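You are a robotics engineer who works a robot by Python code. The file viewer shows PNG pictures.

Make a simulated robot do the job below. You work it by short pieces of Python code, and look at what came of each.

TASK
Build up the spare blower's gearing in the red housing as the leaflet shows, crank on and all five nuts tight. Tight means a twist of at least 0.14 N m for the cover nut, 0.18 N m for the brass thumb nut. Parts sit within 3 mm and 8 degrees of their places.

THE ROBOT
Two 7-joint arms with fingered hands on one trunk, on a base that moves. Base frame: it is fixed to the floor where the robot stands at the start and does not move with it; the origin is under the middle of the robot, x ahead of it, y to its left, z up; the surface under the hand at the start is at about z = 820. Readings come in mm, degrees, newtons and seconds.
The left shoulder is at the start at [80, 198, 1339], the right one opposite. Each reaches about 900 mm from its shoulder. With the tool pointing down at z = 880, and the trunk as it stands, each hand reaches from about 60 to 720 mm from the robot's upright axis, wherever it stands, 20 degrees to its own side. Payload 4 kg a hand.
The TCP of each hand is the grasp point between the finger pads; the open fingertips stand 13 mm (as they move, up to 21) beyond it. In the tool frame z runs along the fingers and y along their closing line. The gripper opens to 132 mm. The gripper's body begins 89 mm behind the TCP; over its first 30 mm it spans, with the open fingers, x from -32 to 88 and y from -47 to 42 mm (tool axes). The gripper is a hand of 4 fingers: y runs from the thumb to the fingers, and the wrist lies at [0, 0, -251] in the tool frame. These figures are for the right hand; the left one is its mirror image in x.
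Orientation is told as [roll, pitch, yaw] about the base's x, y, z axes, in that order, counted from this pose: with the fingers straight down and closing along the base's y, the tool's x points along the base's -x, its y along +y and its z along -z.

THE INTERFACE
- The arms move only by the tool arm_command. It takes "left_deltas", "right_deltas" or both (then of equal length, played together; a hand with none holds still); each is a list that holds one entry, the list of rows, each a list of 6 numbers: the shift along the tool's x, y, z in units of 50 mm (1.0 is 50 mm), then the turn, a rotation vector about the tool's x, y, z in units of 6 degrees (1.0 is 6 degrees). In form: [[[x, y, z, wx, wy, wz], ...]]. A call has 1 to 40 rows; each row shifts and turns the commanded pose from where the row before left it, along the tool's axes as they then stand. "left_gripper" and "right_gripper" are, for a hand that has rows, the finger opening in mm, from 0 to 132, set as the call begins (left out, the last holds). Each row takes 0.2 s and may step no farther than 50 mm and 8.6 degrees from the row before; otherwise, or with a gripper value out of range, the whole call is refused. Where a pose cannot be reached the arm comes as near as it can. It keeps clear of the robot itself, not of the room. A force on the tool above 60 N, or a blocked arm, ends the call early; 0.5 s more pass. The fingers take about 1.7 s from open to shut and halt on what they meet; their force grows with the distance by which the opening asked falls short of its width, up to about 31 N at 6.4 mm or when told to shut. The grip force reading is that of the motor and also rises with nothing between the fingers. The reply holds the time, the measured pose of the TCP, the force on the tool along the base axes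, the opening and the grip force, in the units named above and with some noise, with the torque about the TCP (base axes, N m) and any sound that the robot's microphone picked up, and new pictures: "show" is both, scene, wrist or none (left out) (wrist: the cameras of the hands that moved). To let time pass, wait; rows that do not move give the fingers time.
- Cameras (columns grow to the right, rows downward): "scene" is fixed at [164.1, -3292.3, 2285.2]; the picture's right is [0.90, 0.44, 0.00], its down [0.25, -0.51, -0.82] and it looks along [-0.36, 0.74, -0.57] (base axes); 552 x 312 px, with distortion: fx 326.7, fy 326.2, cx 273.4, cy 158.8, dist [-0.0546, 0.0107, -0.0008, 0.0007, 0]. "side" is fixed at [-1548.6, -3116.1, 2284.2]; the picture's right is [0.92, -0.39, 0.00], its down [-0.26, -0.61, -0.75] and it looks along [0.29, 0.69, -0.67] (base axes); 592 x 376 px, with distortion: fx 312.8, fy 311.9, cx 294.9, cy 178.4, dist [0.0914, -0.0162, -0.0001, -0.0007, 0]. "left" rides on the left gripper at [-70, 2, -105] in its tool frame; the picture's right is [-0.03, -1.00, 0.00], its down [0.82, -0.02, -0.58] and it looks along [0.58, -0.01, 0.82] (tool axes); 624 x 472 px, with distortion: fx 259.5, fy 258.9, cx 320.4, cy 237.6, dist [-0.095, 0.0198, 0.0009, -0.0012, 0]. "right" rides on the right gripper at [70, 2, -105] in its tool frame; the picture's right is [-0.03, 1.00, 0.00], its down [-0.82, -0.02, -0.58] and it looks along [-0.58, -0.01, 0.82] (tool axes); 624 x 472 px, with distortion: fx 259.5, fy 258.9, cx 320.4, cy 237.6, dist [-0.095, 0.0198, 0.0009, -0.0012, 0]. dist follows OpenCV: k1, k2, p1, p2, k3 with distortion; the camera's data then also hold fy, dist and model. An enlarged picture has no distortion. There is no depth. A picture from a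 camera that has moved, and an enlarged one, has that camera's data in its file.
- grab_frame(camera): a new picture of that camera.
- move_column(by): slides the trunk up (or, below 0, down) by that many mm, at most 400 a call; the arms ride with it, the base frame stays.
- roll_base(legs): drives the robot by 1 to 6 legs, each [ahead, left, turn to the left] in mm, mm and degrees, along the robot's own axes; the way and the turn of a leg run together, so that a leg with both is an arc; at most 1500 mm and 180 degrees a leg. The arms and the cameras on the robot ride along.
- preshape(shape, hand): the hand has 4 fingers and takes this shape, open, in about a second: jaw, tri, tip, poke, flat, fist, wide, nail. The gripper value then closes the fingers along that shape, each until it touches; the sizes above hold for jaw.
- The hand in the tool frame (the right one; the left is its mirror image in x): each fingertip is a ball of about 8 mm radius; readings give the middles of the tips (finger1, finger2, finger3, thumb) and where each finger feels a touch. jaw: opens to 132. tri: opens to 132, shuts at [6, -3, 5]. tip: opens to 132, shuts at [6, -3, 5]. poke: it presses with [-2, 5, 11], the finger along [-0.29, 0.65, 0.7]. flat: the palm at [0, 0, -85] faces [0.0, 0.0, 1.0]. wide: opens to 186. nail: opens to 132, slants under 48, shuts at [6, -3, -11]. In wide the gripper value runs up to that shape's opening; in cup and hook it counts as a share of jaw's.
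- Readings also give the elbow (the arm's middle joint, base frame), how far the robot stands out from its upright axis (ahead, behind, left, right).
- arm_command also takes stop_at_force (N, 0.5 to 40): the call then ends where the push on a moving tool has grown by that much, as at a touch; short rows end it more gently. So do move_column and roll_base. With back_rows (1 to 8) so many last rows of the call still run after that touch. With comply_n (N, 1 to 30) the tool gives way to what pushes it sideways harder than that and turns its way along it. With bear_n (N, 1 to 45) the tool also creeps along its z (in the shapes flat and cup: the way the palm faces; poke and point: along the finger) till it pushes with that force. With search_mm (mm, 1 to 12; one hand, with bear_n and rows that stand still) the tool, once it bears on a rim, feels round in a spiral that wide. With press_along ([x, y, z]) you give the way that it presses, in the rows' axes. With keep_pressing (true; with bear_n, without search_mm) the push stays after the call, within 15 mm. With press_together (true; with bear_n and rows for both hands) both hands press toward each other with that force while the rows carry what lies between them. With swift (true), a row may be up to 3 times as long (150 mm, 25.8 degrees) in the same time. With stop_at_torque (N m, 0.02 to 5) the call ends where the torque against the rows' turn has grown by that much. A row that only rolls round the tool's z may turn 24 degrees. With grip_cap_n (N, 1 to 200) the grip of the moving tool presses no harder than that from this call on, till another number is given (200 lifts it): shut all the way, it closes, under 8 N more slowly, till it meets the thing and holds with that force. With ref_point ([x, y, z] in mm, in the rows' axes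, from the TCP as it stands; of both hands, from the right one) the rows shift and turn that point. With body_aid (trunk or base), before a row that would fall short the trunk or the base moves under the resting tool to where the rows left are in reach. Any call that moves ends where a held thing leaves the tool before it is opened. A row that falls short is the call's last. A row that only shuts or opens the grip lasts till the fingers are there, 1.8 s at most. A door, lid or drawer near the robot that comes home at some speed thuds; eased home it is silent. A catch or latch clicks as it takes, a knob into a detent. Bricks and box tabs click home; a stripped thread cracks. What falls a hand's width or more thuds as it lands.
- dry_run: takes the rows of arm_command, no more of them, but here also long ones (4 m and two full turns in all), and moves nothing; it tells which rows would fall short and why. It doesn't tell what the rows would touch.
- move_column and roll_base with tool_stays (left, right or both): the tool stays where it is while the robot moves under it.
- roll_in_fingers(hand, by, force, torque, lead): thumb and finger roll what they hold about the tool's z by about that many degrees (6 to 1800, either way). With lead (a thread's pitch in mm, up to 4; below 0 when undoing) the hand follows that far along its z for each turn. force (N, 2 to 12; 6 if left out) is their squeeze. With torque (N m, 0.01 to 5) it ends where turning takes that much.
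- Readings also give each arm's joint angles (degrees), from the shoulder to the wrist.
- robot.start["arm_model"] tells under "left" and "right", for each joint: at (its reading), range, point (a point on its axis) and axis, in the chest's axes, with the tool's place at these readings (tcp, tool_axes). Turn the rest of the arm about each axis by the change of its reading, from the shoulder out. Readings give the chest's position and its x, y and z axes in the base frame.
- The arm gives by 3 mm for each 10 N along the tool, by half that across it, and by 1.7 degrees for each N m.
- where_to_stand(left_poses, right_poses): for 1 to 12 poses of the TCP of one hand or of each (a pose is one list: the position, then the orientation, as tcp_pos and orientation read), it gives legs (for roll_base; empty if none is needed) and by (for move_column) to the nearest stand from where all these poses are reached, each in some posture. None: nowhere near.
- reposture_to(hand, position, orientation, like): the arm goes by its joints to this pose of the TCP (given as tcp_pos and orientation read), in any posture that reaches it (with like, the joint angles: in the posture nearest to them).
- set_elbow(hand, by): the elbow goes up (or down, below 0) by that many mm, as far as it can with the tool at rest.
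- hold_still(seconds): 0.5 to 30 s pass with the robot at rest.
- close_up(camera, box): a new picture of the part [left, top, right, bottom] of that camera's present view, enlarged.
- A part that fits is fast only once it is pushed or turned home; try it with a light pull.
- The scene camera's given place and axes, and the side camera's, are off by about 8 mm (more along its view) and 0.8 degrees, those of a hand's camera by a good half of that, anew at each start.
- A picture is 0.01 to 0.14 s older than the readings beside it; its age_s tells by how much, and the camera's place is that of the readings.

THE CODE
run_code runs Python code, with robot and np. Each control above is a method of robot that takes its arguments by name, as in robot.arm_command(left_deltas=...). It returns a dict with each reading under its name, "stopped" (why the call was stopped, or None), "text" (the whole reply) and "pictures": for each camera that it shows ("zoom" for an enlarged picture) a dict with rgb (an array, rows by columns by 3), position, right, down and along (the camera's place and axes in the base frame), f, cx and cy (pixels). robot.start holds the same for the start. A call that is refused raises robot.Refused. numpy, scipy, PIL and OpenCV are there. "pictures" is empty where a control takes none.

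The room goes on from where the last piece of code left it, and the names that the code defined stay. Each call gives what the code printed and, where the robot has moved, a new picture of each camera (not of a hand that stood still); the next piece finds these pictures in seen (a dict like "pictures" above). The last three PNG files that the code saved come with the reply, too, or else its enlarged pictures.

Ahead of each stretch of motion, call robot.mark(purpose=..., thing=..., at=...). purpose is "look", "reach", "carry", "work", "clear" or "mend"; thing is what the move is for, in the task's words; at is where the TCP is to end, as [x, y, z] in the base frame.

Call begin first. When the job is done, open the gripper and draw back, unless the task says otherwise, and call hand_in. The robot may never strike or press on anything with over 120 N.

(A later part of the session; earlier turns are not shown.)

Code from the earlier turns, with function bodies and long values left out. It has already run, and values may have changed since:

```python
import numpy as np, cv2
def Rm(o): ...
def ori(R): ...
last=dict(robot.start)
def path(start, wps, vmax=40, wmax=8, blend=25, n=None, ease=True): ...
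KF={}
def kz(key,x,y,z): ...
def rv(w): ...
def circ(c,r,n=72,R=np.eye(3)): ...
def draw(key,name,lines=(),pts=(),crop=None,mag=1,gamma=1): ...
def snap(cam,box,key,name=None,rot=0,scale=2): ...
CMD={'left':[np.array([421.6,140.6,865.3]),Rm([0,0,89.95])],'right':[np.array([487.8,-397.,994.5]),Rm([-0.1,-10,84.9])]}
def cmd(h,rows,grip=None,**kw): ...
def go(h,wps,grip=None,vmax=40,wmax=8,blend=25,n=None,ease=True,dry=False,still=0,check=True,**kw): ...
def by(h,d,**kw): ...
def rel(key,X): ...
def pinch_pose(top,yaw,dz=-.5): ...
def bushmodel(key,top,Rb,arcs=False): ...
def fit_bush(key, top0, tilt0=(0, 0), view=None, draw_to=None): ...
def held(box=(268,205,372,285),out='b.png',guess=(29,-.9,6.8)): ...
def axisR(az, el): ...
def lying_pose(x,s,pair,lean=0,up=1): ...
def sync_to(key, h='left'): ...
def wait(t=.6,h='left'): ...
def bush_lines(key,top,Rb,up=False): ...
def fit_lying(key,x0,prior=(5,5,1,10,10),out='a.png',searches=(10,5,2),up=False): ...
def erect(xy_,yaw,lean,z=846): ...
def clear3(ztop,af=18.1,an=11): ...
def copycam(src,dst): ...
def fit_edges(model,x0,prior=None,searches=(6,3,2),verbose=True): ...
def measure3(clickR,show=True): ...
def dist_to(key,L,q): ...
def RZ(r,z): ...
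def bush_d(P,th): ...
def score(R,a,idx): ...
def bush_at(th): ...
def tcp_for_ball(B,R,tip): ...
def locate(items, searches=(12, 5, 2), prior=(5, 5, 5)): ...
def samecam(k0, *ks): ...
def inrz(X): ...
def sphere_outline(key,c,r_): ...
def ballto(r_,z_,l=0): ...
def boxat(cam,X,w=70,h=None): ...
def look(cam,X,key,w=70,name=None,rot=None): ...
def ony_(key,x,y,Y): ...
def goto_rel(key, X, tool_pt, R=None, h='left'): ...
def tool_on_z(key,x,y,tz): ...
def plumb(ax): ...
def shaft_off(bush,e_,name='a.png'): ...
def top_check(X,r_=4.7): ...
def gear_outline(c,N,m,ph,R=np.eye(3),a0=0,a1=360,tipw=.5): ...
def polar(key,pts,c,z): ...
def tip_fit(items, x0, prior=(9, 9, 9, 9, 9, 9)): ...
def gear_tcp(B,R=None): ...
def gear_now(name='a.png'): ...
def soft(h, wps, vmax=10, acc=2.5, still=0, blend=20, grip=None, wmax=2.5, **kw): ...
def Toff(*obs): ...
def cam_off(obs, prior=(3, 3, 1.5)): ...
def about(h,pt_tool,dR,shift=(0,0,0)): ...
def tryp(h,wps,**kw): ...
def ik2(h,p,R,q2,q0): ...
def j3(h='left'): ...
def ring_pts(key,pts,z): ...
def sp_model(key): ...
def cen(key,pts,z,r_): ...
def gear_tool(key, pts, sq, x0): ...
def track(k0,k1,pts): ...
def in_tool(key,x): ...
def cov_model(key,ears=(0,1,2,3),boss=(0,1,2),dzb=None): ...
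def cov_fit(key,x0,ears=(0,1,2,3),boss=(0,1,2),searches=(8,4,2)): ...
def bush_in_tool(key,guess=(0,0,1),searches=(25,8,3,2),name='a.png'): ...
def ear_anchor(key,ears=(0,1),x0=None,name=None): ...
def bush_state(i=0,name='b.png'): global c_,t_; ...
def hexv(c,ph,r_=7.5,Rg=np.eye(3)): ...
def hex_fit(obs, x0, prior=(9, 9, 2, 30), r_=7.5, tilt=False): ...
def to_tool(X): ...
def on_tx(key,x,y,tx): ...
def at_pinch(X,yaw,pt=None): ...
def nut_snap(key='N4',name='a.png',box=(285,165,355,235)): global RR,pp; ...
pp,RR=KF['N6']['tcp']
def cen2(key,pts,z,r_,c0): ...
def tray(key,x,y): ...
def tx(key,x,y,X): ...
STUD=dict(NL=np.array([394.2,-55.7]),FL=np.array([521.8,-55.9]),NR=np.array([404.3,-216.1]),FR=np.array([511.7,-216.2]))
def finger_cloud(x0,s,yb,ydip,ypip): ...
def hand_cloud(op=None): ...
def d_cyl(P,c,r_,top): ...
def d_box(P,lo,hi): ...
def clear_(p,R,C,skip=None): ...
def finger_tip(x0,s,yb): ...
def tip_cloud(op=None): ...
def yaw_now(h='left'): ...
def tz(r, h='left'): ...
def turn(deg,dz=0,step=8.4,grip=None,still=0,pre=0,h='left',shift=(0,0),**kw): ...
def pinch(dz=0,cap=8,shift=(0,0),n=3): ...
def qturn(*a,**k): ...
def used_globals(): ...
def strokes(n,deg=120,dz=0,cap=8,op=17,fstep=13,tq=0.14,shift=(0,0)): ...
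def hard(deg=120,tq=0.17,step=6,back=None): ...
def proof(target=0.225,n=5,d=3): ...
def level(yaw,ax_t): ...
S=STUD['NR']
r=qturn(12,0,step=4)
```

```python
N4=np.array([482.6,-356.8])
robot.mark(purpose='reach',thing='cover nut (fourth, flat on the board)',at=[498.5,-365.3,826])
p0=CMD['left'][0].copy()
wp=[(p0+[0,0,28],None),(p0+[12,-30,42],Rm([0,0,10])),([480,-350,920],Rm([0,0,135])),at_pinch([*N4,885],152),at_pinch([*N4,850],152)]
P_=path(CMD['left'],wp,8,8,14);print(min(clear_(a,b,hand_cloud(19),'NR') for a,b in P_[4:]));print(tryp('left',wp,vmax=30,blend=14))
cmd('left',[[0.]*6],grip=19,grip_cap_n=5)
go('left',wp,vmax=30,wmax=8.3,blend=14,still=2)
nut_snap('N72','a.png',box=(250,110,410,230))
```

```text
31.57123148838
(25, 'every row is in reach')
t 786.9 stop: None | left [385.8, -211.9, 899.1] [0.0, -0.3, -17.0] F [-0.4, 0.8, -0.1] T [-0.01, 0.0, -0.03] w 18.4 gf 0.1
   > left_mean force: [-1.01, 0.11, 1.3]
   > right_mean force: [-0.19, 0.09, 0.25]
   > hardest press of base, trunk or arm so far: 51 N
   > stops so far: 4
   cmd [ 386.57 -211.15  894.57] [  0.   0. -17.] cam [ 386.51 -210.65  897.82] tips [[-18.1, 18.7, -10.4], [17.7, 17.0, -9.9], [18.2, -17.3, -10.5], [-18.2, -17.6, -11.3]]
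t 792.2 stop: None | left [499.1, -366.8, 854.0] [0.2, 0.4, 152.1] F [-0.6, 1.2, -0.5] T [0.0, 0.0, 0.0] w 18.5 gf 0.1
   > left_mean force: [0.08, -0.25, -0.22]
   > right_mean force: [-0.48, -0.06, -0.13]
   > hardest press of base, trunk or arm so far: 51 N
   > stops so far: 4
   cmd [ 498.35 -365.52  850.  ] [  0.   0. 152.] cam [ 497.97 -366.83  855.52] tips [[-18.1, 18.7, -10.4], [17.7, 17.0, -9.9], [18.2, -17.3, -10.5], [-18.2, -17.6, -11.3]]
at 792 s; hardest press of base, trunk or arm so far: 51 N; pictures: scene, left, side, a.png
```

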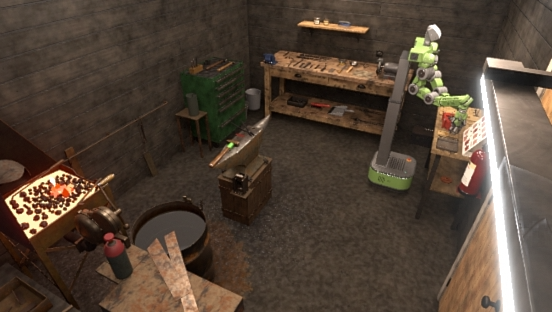

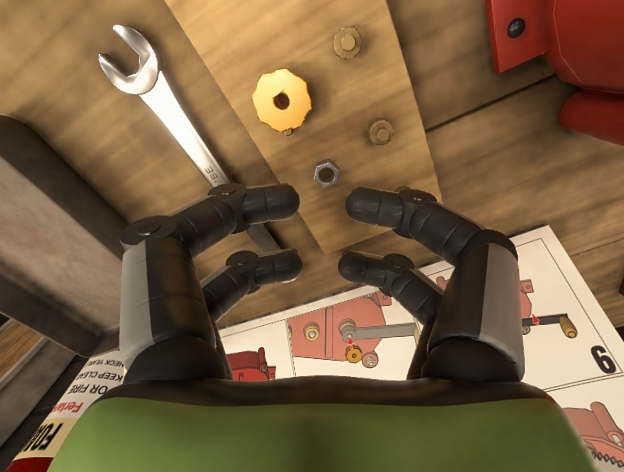

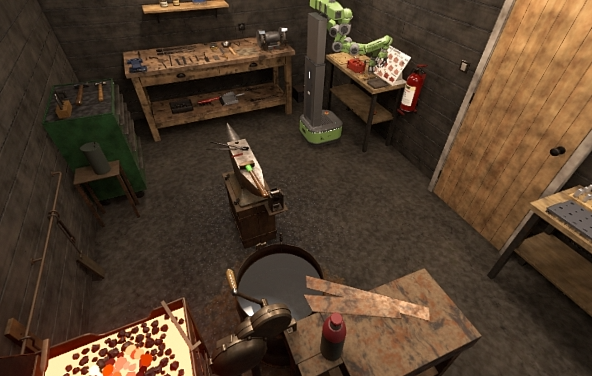

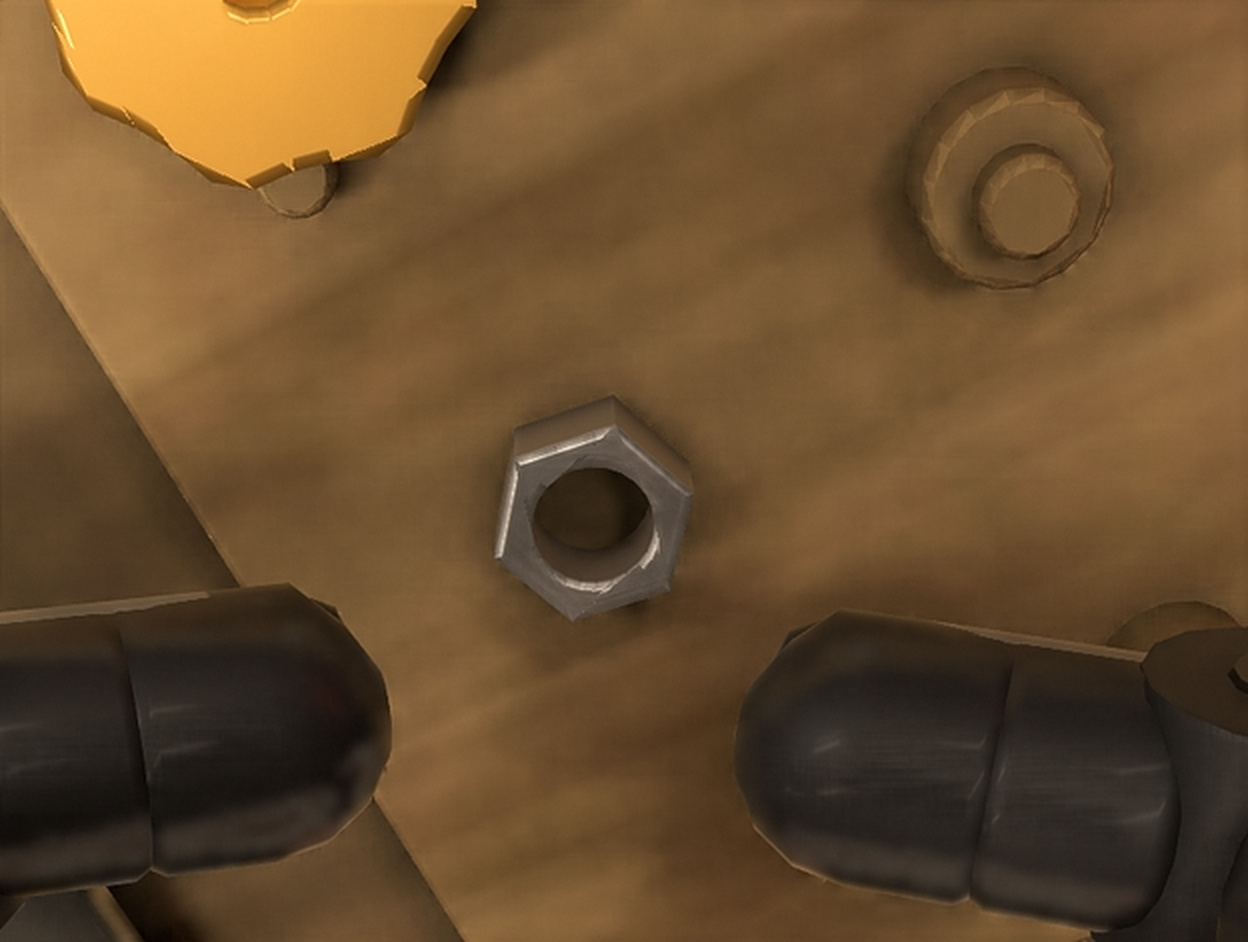

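```python
x=hex_fit([('N72',[(617,427),(694,493),(671,590),(572,621),(495,556),(516,463)],0),('N72',[(613,394),(689,461),(514,429)],-6.5)],[482,-357,834.3,22],prior=(9,9,.7,40),r_=7.42);q_=to_tool(x[:3]);print(q_);xn4=x.copy()
pg=kz('N72',1030,212,840);print('peg3',pg,to_tool(pg));pg4=pg+[41.5,0,0];print('peg4',to_tool(pg4),to_tool(kz('N72',1178,601,828)))
snap('left',[235,55,335,145],'TN1','b.png')
for yw in (146,149,152,155):
    a,b=at_pinch([x[0],x[1],825],yw);C=hand_cloud(16);P_=a+C[:,:3]@b.T
    print(yw,[round((np.minimum(d_cyl(P_,c[:2],6,836),d_cyl(P_,c[:2],3,840))-C[:,3]).min(),1) for c in (pg,pg4)])
CMD['left'][0]=KF['N72']['tcp'][0].copy()
```

```text
hex [ 483.24 -356.22  834.25   22.45] rms 1.2
[-18.1   -2.61  21.15]
peg3 [ 474.55 -322.24  840.  ] [-41.59 -28.62  15.15]
peg4 [ -4.87 -47.94  15.3 ] [-10.49 -47.68  27.27]
146 [np.float64(11.8), np.float64(-0.8)]
149 [np.float64(10.1), np.float64(-0.2)]
152 [np.float64(8.5), np.float64(0.6)]
155 [np.float64(6.8), np.float64(1.7)]
at 792 s; hardest press of base, trunk or arm so far: 51 N; pictures: b.png
```

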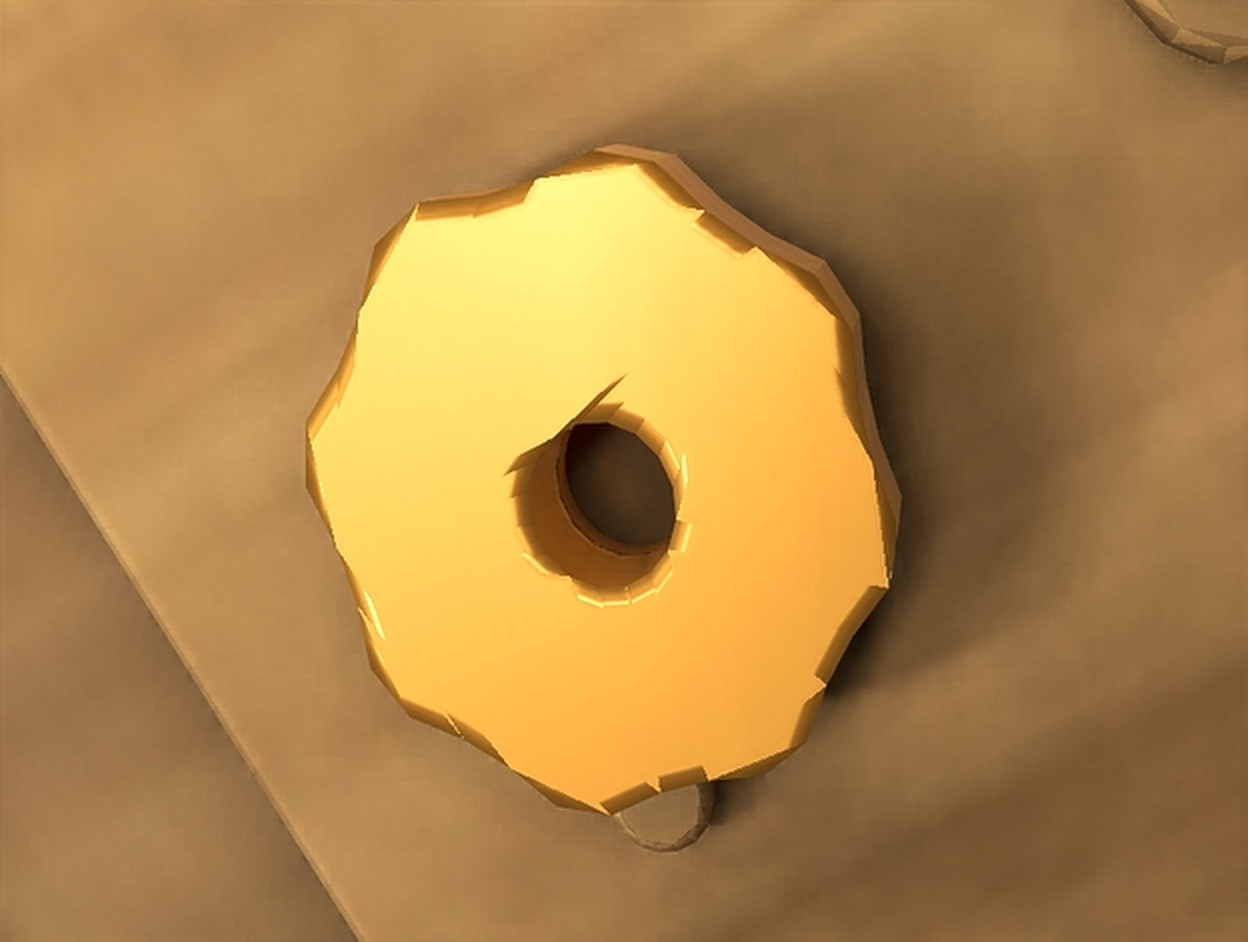

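```python
Rn=Rm([0,0,153])
tgt=goto_rel('N72',[x[0],x[1],x[2]-9.5],[-18.0,-0.2,0],R=Rn);print(tgt-CMD['left'][0])
tg=CMD['left'][0]+(tgt-CMD['left'][0])*np.array([.85,.85,1])
go('left',[(tg+[0,0,16],Rn),(tg+[0,0,9],None)],vmax=6,blend=4,still=2,grip=16)
nut_snap('N73','a.png',box=(270,150,370,230))
```

```text
[  1.22   2.25 -30.77]
t 793.9 stop: None | left [500.2, -364.9, 833.7] [0.1, 0.1, 153.0] F [0.2, -0.4, -0.7] T [0.0, 0.02, 0.02] w 15.7 gf 0.1
   > left_mean force: [-0.37, 0.47, 0.23]
   > right_mean force: [0.17, -0.17, 0.21]
   > hardest press of base, trunk or arm so far: 51 N
   > stops so far: 4
   cmd [ 499.01 -364.91  833.75] [  0.   0. 153.] cam [ 498.95 -364.85  833.48] tips [[-17.3, 15.2, -11.1], [18.3, 15.3, -10.8], [18.5, -15.2, -12.1], [-17.7, -14.6, -10.4]]
at 794 s; hardest press of base, trunk or arm so far: 51 N; pictures: scene, left, side, a.png
```

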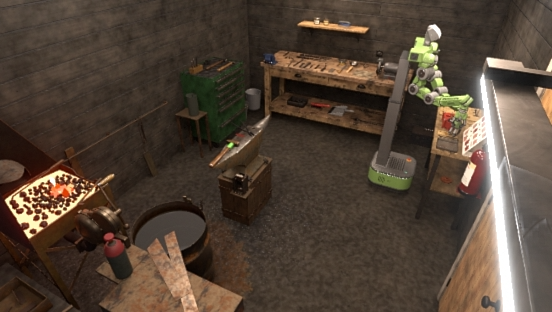

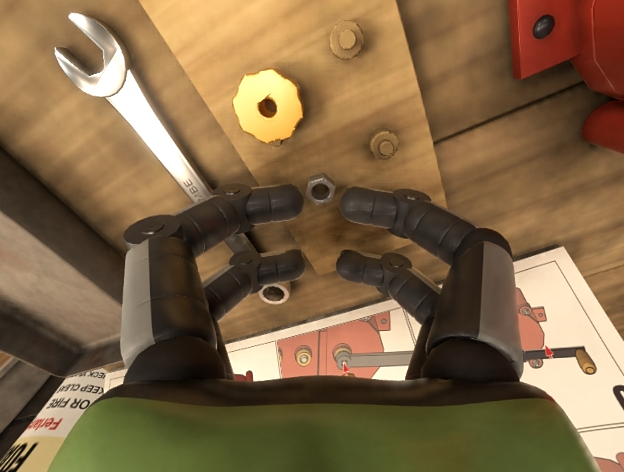

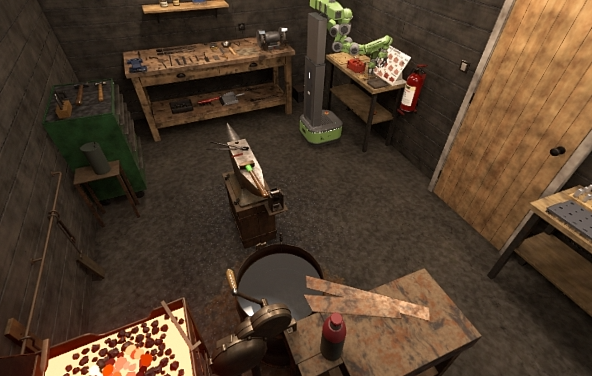

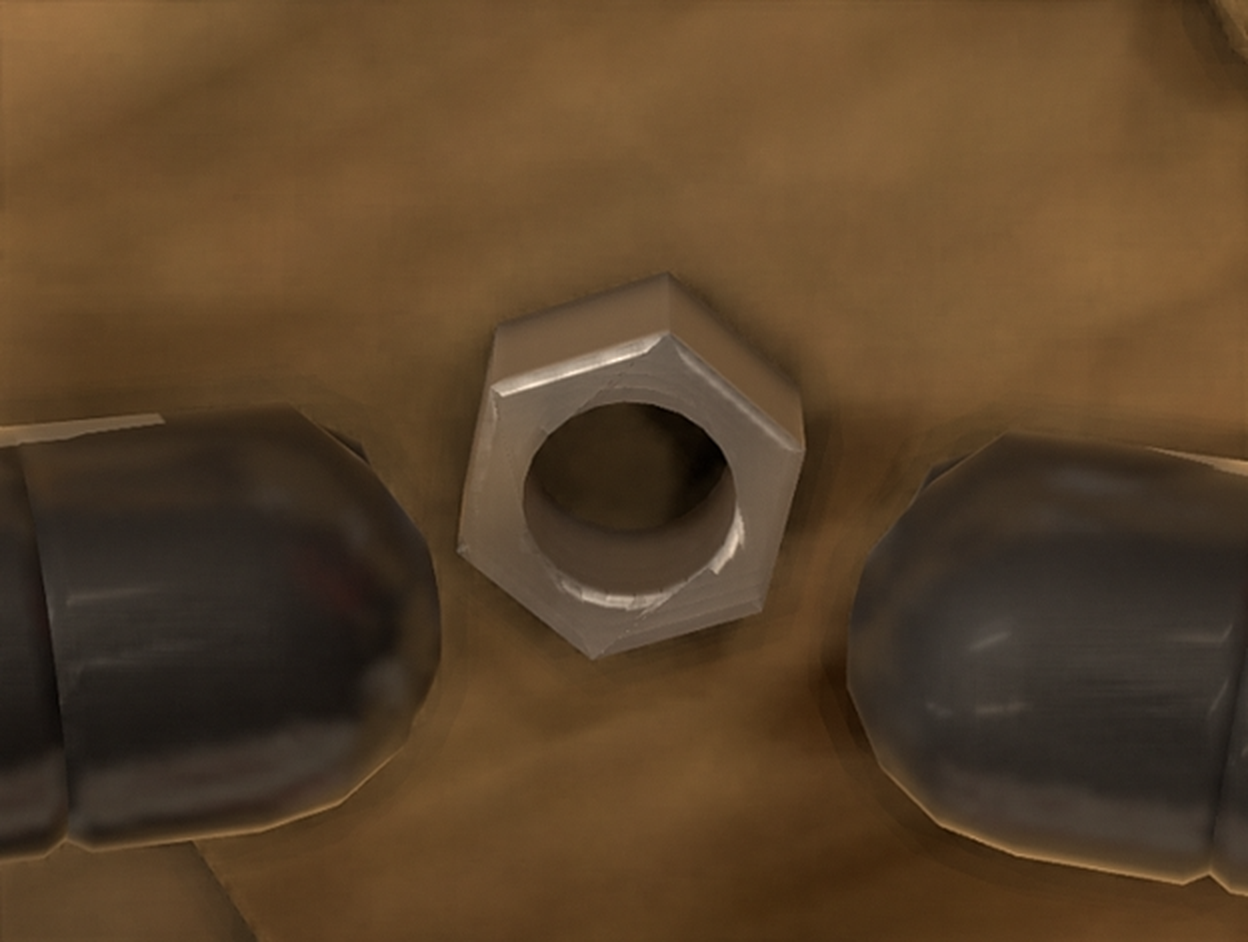

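```python
x=hex_fit([('N73',[(668,334),(805,450),(763,611),(593,660),(457,551),(492,391)],0),('N73',[(668,271),(799,386),(497,328)],-6.5)],[483,-356,834.2,22],prior=(9,9,.7,40),r_=7.42);q_=to_tool(x[:3]);print(q_)
d_=RR@np.array([(q_[0]+18.0)*.7,(q_[1]-0.1)*.7,0]);d_[2]=-(q_[2]+8.5+1.8)
r=by('left',d_,vmax=2,ease=False,stop_at_force=2.5)
print(r.get('left_touch'))
nut_snap('N74','c.png',box=(270,160,370,240))
cmd('left',[[0.]*6]*3,grip=0,grip_cap_n=5,bear_n=3);print(last.get('left_touch'))
nut_snap('N75','a.png',box=(270,160,370,240))
```

```text
hex [ 482.23 -357.27  833.42   22.37] rms 1.6
[-18.34   0.79   0.01]
t 795.9 stop: stopped in row 6 (left hand): the force on the tool changed by as much as was asked; the commanded pose now lies on the row's line, as far along as the tool got | left [498.8, -364.8, 825.8] [0.1, 0.1, 153.0] F [-1.1, 0.0, 0.6] T [-0.02, 0.02, 0.0] w 16.3 gf 0.1
   > left_touch: [-, -, [17.8, -15.6, -3.2], -]
   > hardest press of base, trunk or arm so far: 51 N
   > stops so far: 4
   > stopped in row 6 (left hand): the force on the tool changed by as much as was asked; the commanded pose now lies on the row's line, as far along as the tool got
   resynced
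   cmd [ 498.93 -364.59  825.55] [  0.1   0.1 153. ] cam [ 499.23 -364.1   824.97] tips [[-17.3, 15.2, -11.1], [18.3, 15.3, -10.8], [18.5, -15.2, -12.1], [-17.6, -16.4, -11.3]]
[None, None, [17.8, -15.6, -3.2], None]
t 797.5 stop: None | left [500.0, -366.3, 824.5] [0.1, 0.1, 152.9] F [1.5, 0.2, 2.8] T [0.04, 0.01, 0.01] w 5.4 gf 5.1
   > left_mean force: [0.36, -0.33, 1.99]
   > left_touch: [[-17.8, 7.2, -8.3], -, -, [-18.9, -7.1, -9.5]]
   > right_mean force: [0.28, -0.26, -0.23]
   > hardest press of base, trunk or arm so far: 51 N
   > stops so far: 4
   resynced
   cmd [ 499.82 -365.8   824.48] [  0.1   0.1 152.9] cam [ 499.39 -364.63  824.42] tips [[-17.9, 12.2, -11.5], [17.9, 7.5, -12.1], [17.8, -5.8, -12.3], [-18.3, -12.5, -11.7]]
[[-17.8, 7.2, -8.3], None, None, [-18.9, -7.1, -9.5]]
at 797 s; hardest press of base, trunk or arm so far: 51 N; pictures: scene, left, side, c.png, a.png
```

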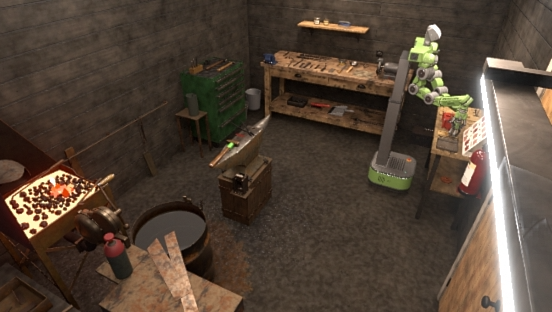

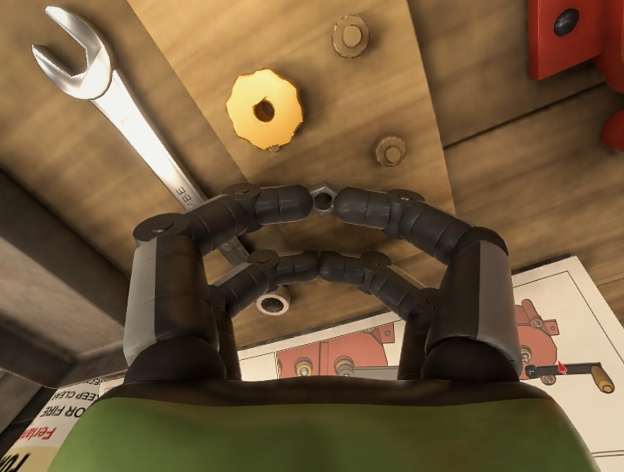

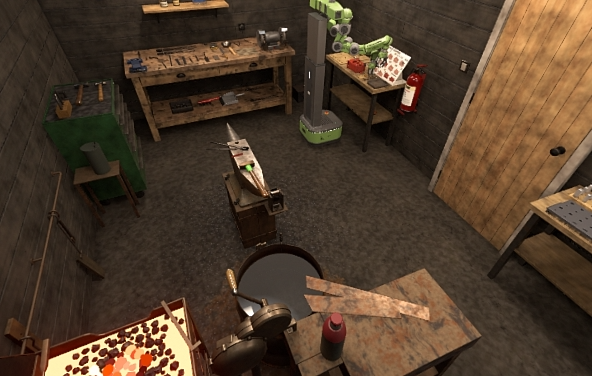

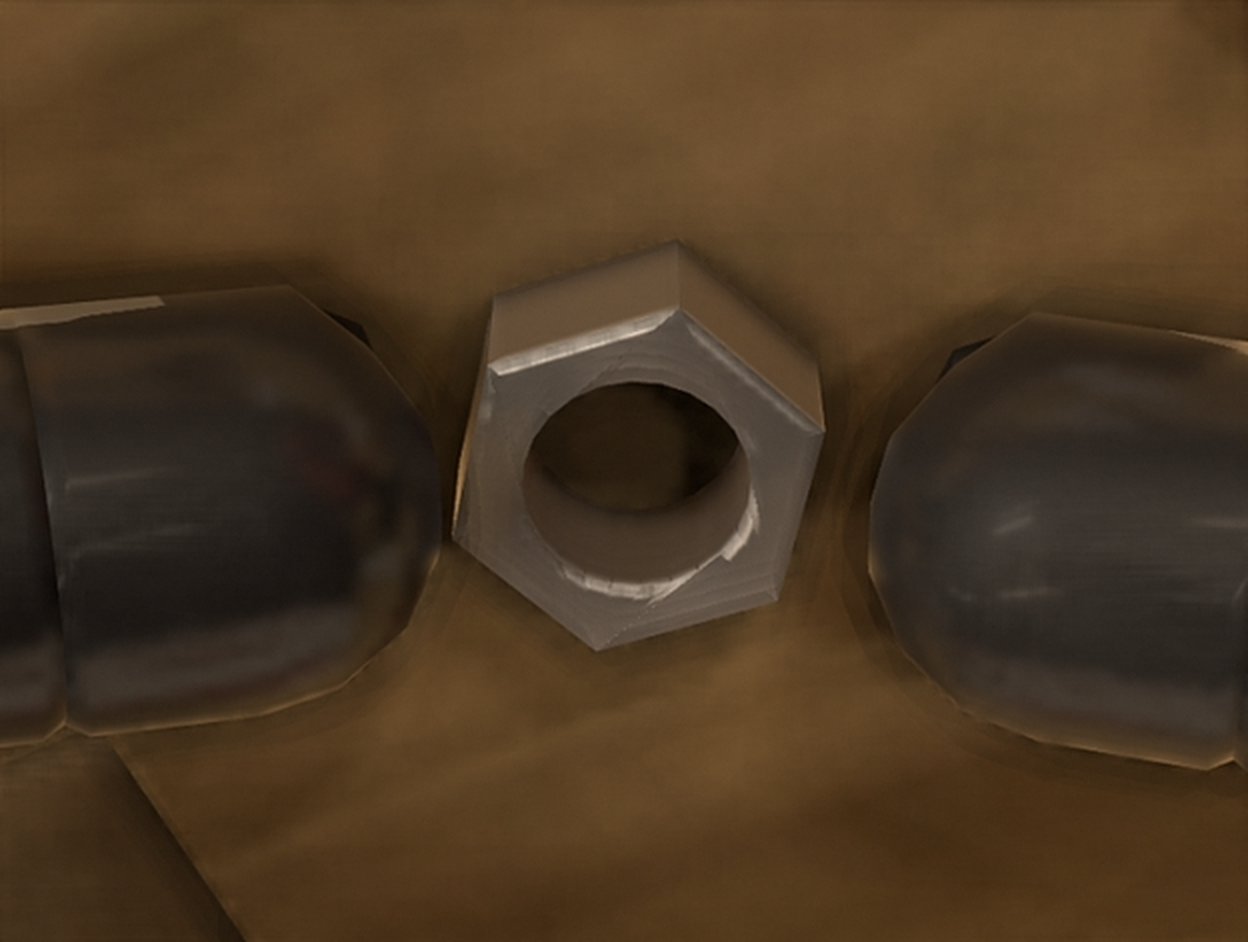

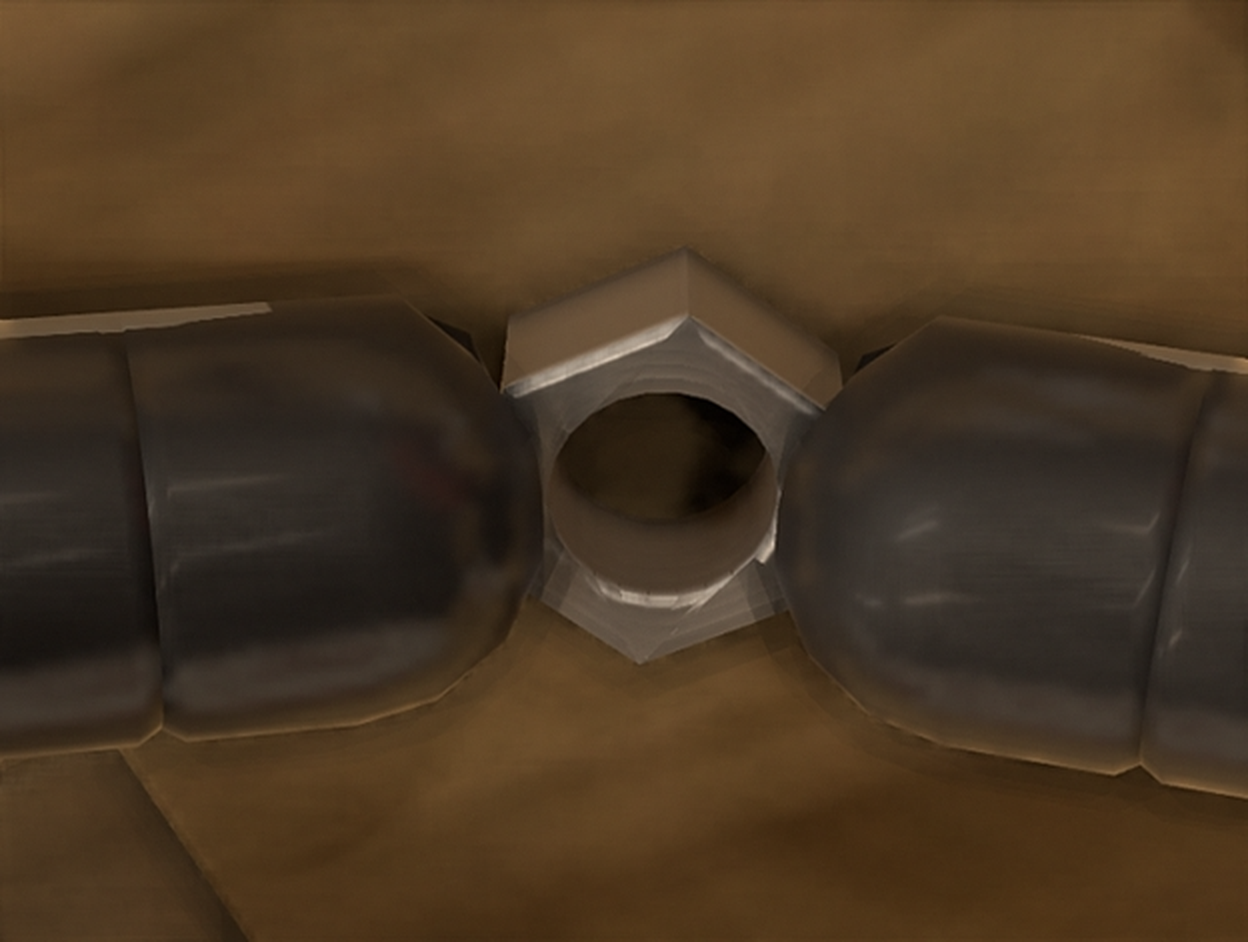

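```python
robot.mark(purpose='carry',thing='cover nut (fourth) to the far right stud',at=[522.3,-201.6,906])
by('left',[0,0,20],vmax=7);print(last.get('left_touch'))
nut_snap('N76','a.png',box=(270,160,370,240))
```

```text
t 798.8 stop: None | left [499.3, -364.7, 843.8] [0.1, 0.2, 152.9] F [0.5, 0.2, -0.1] T [-0.04, 0.0, -0.02] w 4.7 gf 4.6
   > left_touch: [[-18.2, 5.6, -9.2], -, -, [-19.3, -7.5, -8.6]]
   > hardest press of base, trunk or arm so far: 51 N
   > stops so far: 4
   cmd [ 499.82 -365.8   844.48] [  0.1   0.1 152.9] cam [ 498.91 -364.36  843.4 ] tips [[-18.7, 12.4, -11.4], [17.9, 7.5, -12.1], [17.8, -5.8, -12.3], [-17.6, -14.2, -11.1]]
[[-18.2, 5.6, -9.2], None, None, [-19.3, -7.5, -8.6]]
at 799 s; hardest press of base, trunk or arm so far: 51 N; pictures: scene, left, side, a.png
```

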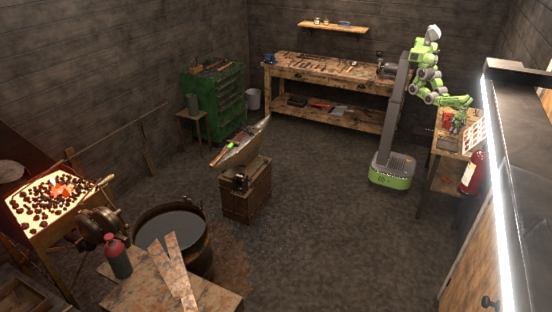

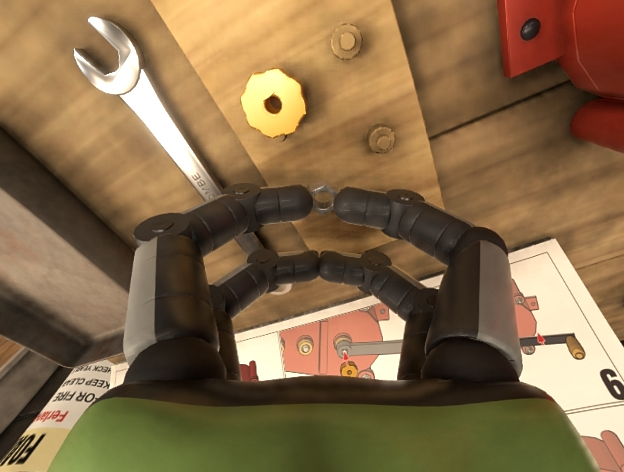

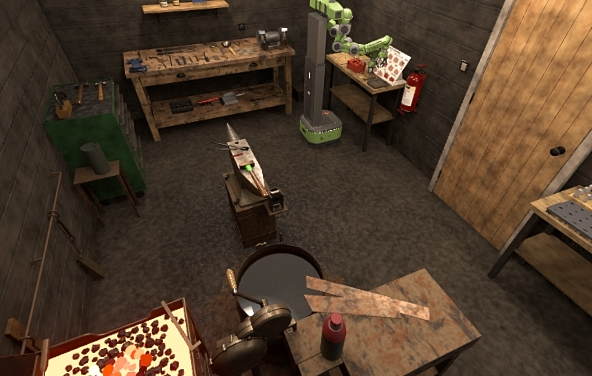

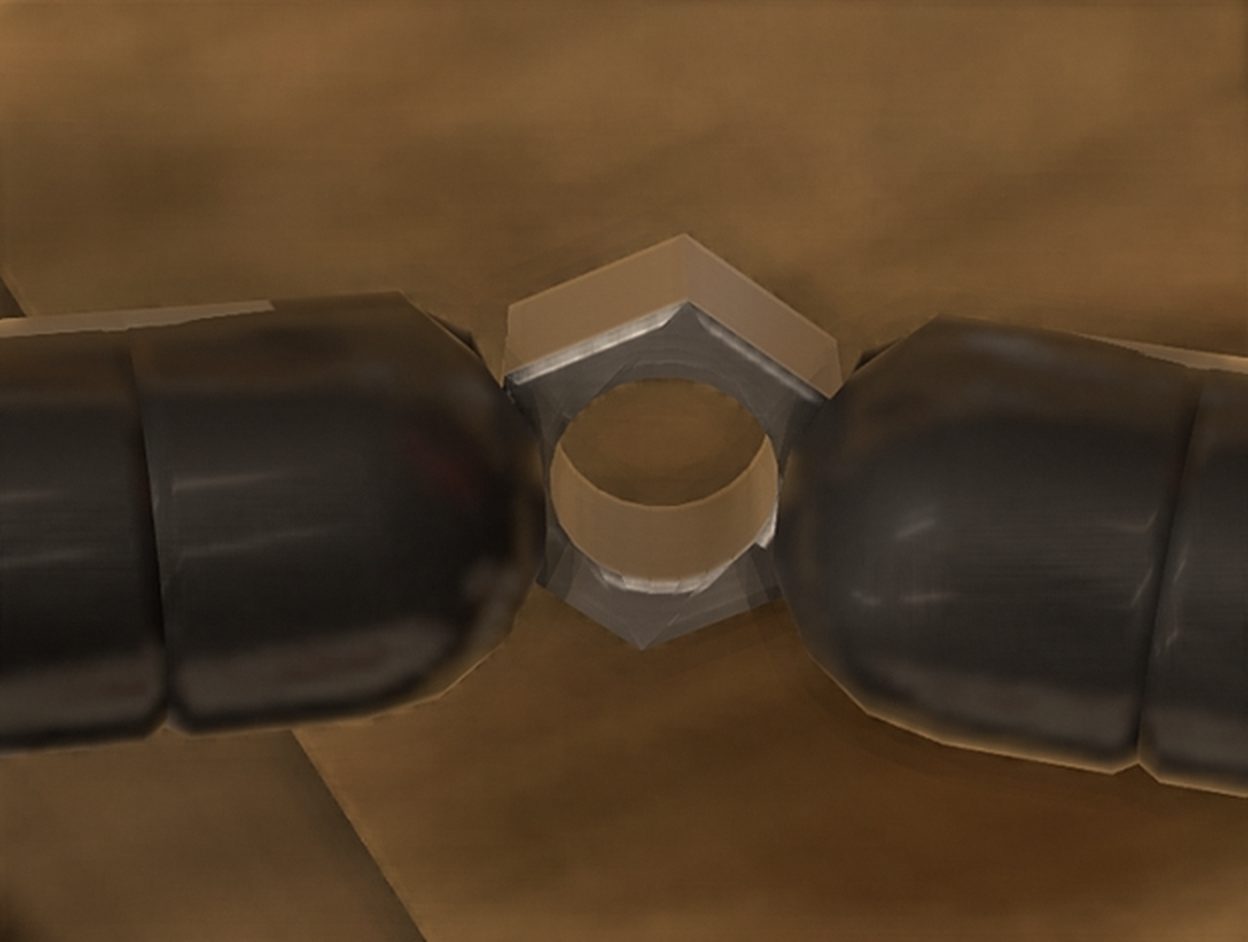

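```python
x=hex_fit([('N76',[(689,301),(642,651),(506,377)],0),('N76',[(686,234),(835,343),(510,306)],-6.5)],[483,-356,852,27,0,0],prior=(9,9,2,40,20,20),tilt=True,r_=7.42);Rg_=rv([x[4],x[5],0]);nb=to_tool(x[:3]+Rg_@[0,0,-6.5]);print(to_tool(x[:3]),nb)
S=STUD['FR'];p0=CMD['left'][0].copy();Rt_=Rm([0,0,234]);pe=np.r_[S,909.4+12]-Rt_@nb
wp=[(p0+[4,8,45],Rm([0,0,165])),([514,-280,935],Rm([0,0,205])),(pe+[0,-8,14],Rt_),(pe,Rt_)]
P_=path(CMD['left'],wp,8,8,14);print(min(clear_(a,b,hand_cloud(),'FR') for a,b in P_[4:]))
soft('left',wp,vmax=18,acc=4.5,wmax=6,blend=14,still=2);print(last.get('left_touch'))
nut_snap('N77','a.png',box=(270,135,370,235))
look('right',np.array([*S,915]),'R51',50,'b.png')
```

```text
hex [ 482.68 -355.6   851.84   27.64   -1.     -1.49] rms 0.7
[-18.42  -0.43  -8.49] [-18.24  -0.44  -2.  ]
17.205541453050913
t 802.9 stop: None | left [521.7, -200.7, 919.5] [0.4, 0.1, -125.9] F [0.7, 0.0, 0.0] T [0.02, 0.02, 0.05] w 4.4 gf 5.3
   > left_mean force: [0.23, 0.3, 0.2]
   > left_touch: [[-17.9, 7.5, -4.4], -, -, [-17.2, -5.7, -6.8]]
   > right_mean force: [-0.03, 0.27, -0.14]
   > hardest press of base, trunk or arm so far: 51 N
   > stops so far: 4
   cmd [ 522.77 -201.7   919.4 ] [   0.    0. -126.] cam [ 520.88 -200.71  920.29] tips [[-18.3, 11.5, -11.1], [17.9, 7.5, -12.1], [17.8, -5.8, -12.3], [-18.8, -13.0, -12.2]]
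[[-17.9, 7.5, -4.4], None, None, [-17.2, -5.7, -6.8]]
at 803 s; hardest press of base, trunk or arm so far: 51 N; pictures: scene, left, side, a.png, b.png
```

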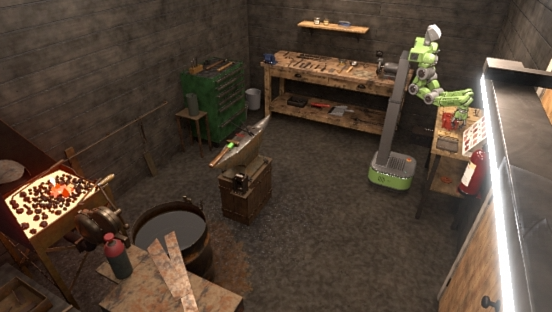

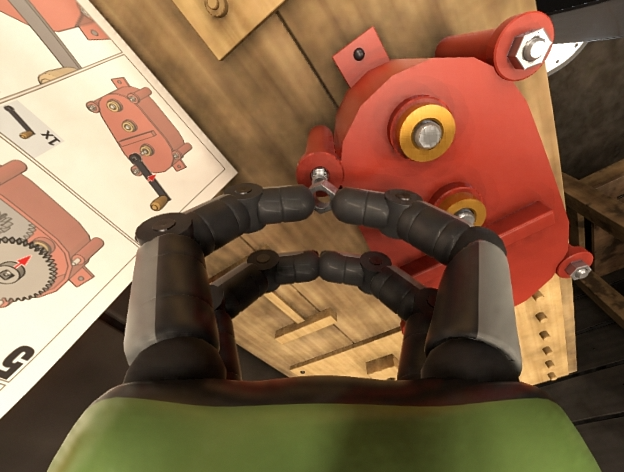

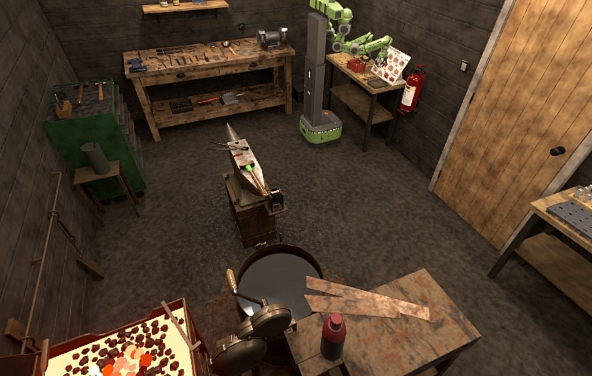

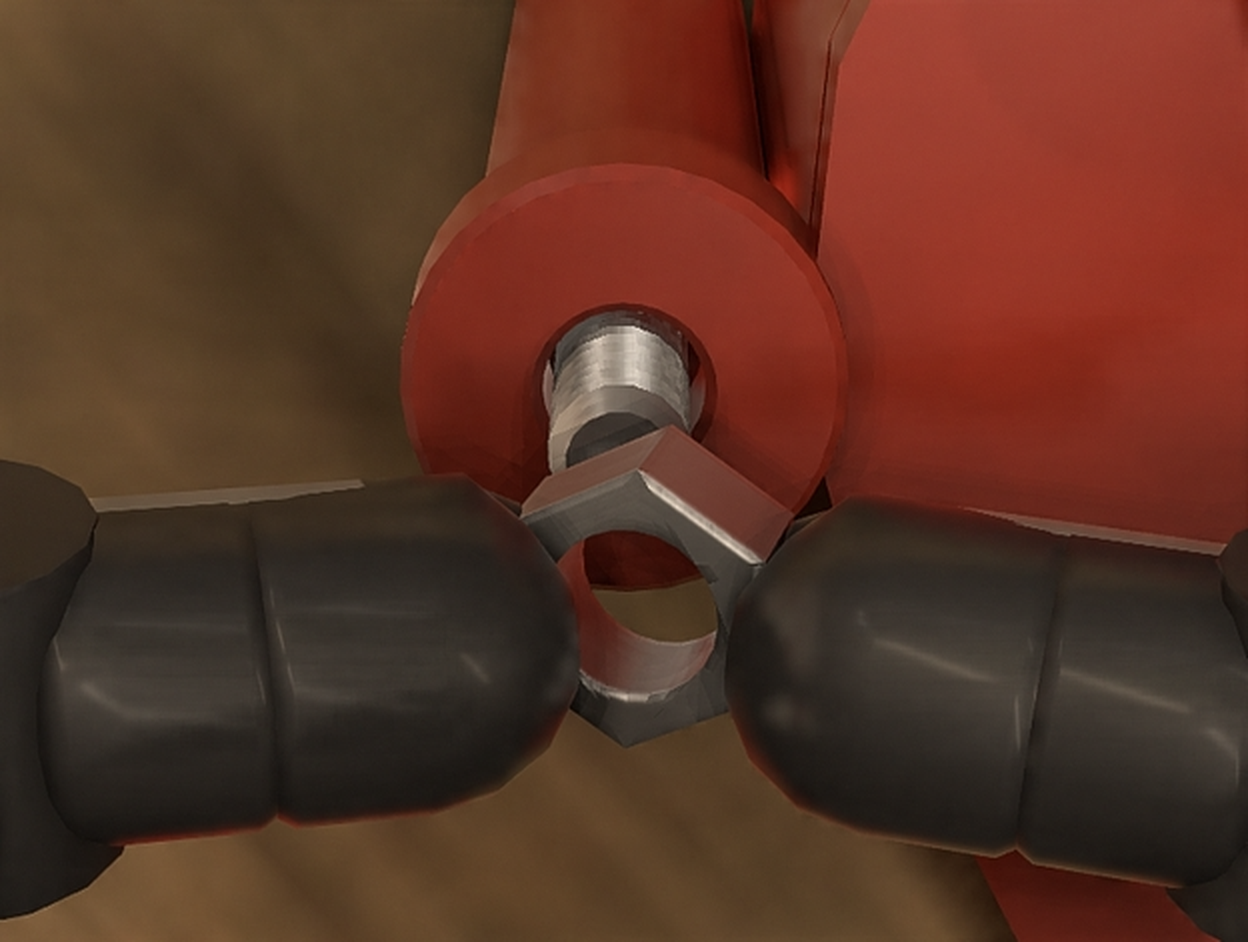

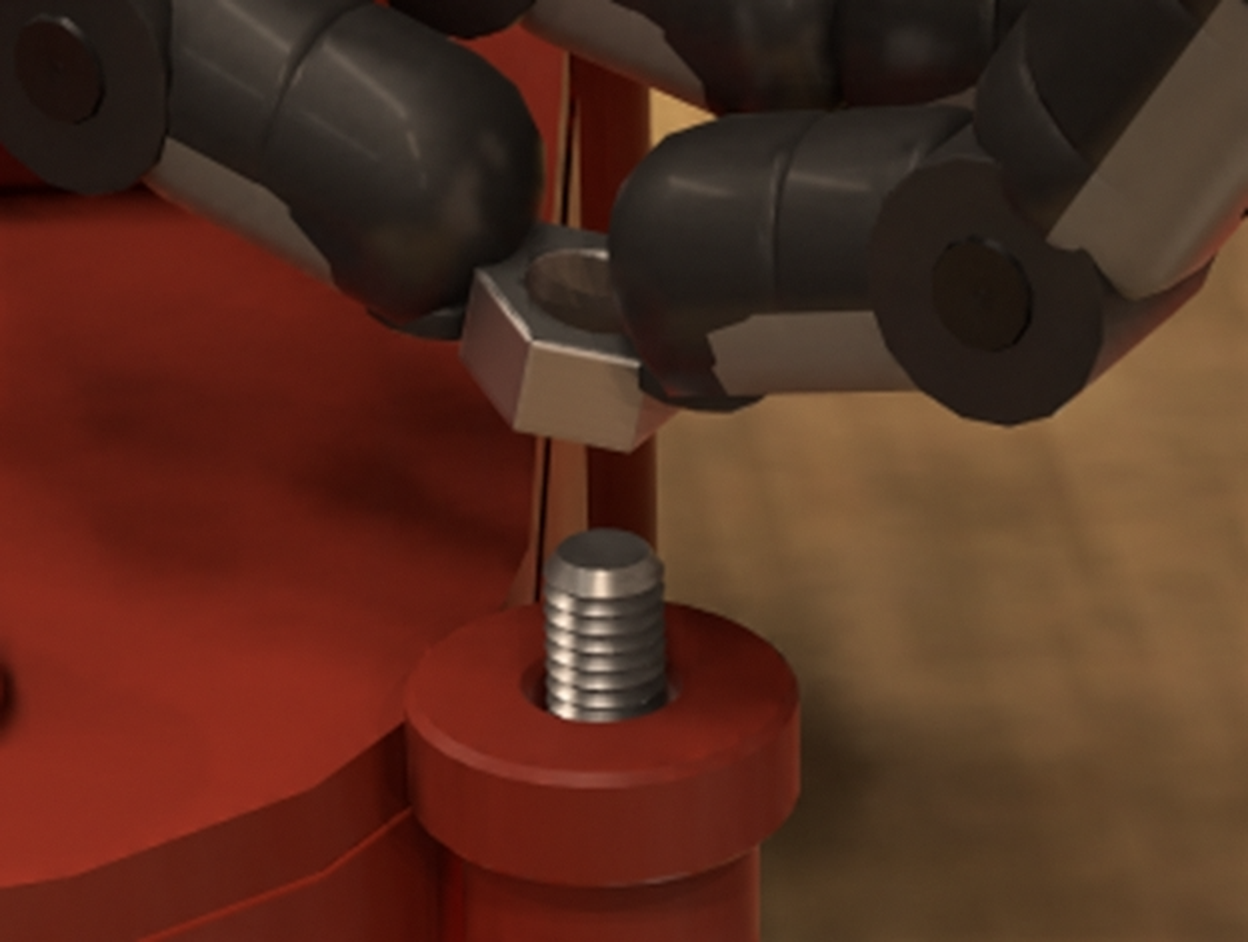

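```python
x=hex_fit([('N77',[(639,470),(760,564),(731,708),(626,746)],0),('N77',[(671,425),(793,514),(533,487)],-6.5)],[511,-216,926,-8,0,0],prior=(9,9,2,40,30,30),tilt=True,r_=7.42);Rg_=rv([x[4],x[5],0]);bot=x[:3]+Rg_@[0,0,-6.5];print(to_tool(x[:3]),'bottom',bot)
st=cen2('N77',[(566,458),(572,438),(590,421),(622,412),(650,418),(662,426)],909.4,2.9,[511,-216]);print(st);st=st[0]
x2=hex_fit([('R51',[(480,270),(531,343),(641,362)],0),('R51',[(461,350),(514,430),(632,451)],-6.5)],x,prior=(5,1,5,40,30,30),tilt=True,r_=7.42);b2=x2[:3]+rv([x2[4],x2[5],0])@[0,0,-6.5]
s2=ony_('R51',605,549,st[1]);print('right: bottom',b2,'stud',s2,b2-s2,' left:',bot-np.r_[st,909.4])
draw('N77','a.png',lines=[circ([st[0],st[1],909.4],2.9),circ([st[0],st[1],900.6],4),hexv(x[:3],x[3],7.42,Rg_),hexv(bot,x[3],7.42,Rg_)],crop=(400,250,900,800),mag=2)
```

```text
hex [ 511.25 -215.45  926.31   -6.82   11.92   10.37] rms 6.8
[-17.59   0.83  -6.01] bottom [ 510.09 -214.11  920.05]
(array([ 511.3 , -216.15]), np.float64(0.11))
   hex [ 512.32 -215.37  926.15   -7.55   14.7     9.09] rms 2.7
right: bottom [ 511.31 -213.73  919.95] stud [ 512.61 -216.15  909.35] [-1.3   2.42 10.6 ]  left: [-1.21  2.03 10.65]
at 803 s; hardest press of base, trunk or arm so far: 51 N; pictures: a.png
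```

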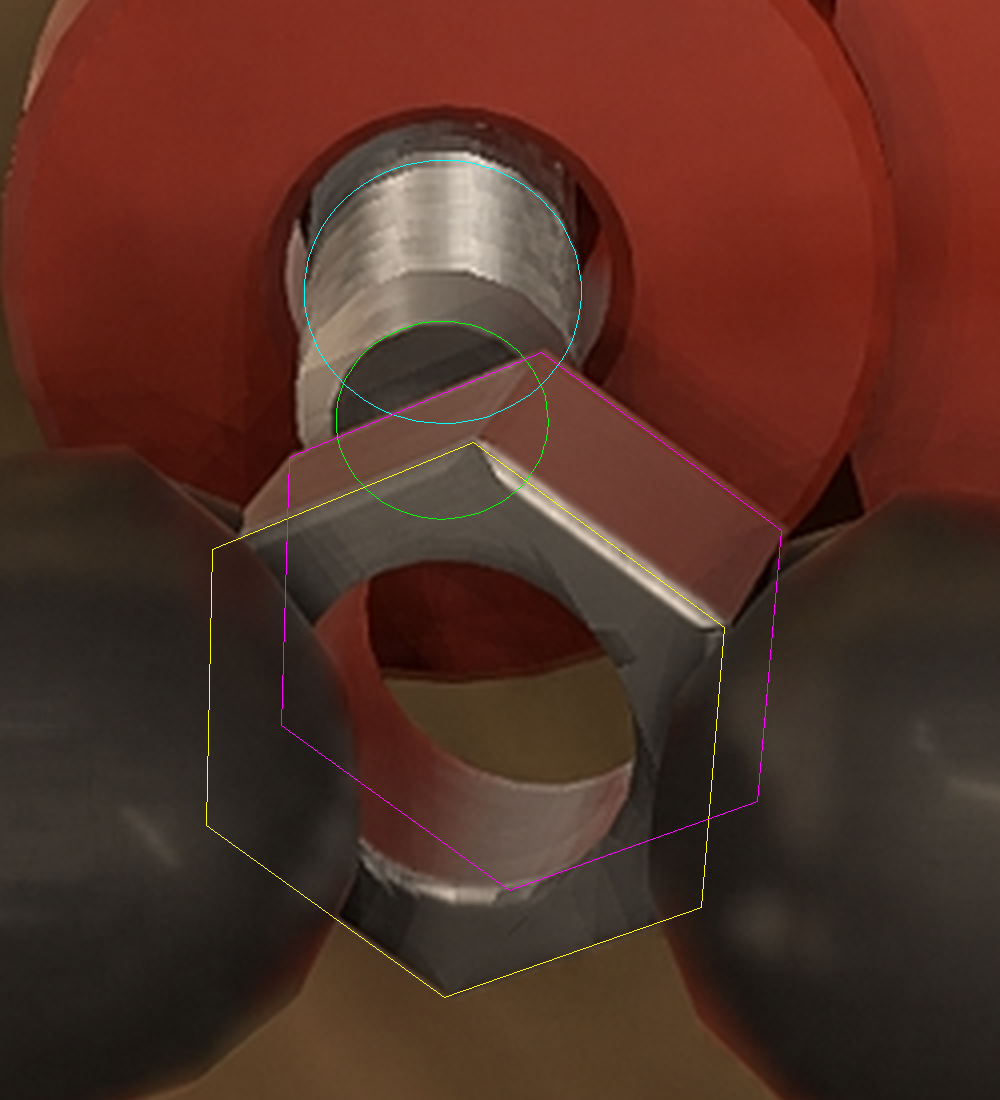

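```python
nb=to_tool(bot);p0,Rc=CMD['left'][0].copy(),CMD['left'][1].copy()
Rn=rv([-9,-7,0])@Rc;pe=p0+Rc@nb+[1.2,-2.1,-7]-Rn@nb
print(ori(Rn),clear_(pe-[0,0,7],Rn,hand_cloud(),'FR'))
go('left',[(pe,Rn)],vmax=4,wmax=2.5,still=2);print(last.get('left_touch'))
nut_snap('N78','a.png',box=(270,150,370,230))
look('right',np.array([*S,912]),'R52',50,'b.png')
```

```text
[  10.96   -3.15 -126.3 ] 5.026609154503012
t 804.1 stop: stopped in row 4 (left hand): the held thing left the tool; the commanded pose is now the measured one | left [524.7, -202.4, 915.4] [3.9, -0.9, -125.9] F [-0.1, 0.2, 0.0] T [0.0, 0.01, 0.01] w 0.2 gf 4.8
   > hardest press of base, trunk or arm so far: 51 N
   > stops so far: 4
   > stopped in row 4 (left hand): the held thing left the tool; the commanded pose is now the measured one
   resynced
   cmd [ 523.66 -202.11  915.6 ] [   3.9   -0.9 -125.9] cam [ 521.22 -201.42  916.07] tips [[-17.7, 5.4, -9.7], [18.7, 6.3, -8.9], [18.5, -5.7, -9.4], [-17.8, -6.5, -9.5]]
[[-17.9, 7.5, -4.4], None, None, [-17.2, -5.7, -6.8]]
at 804 s; hardest press of base, trunk or arm so far: 51 N; pictures: scene, left, side, a.png, b.png
```

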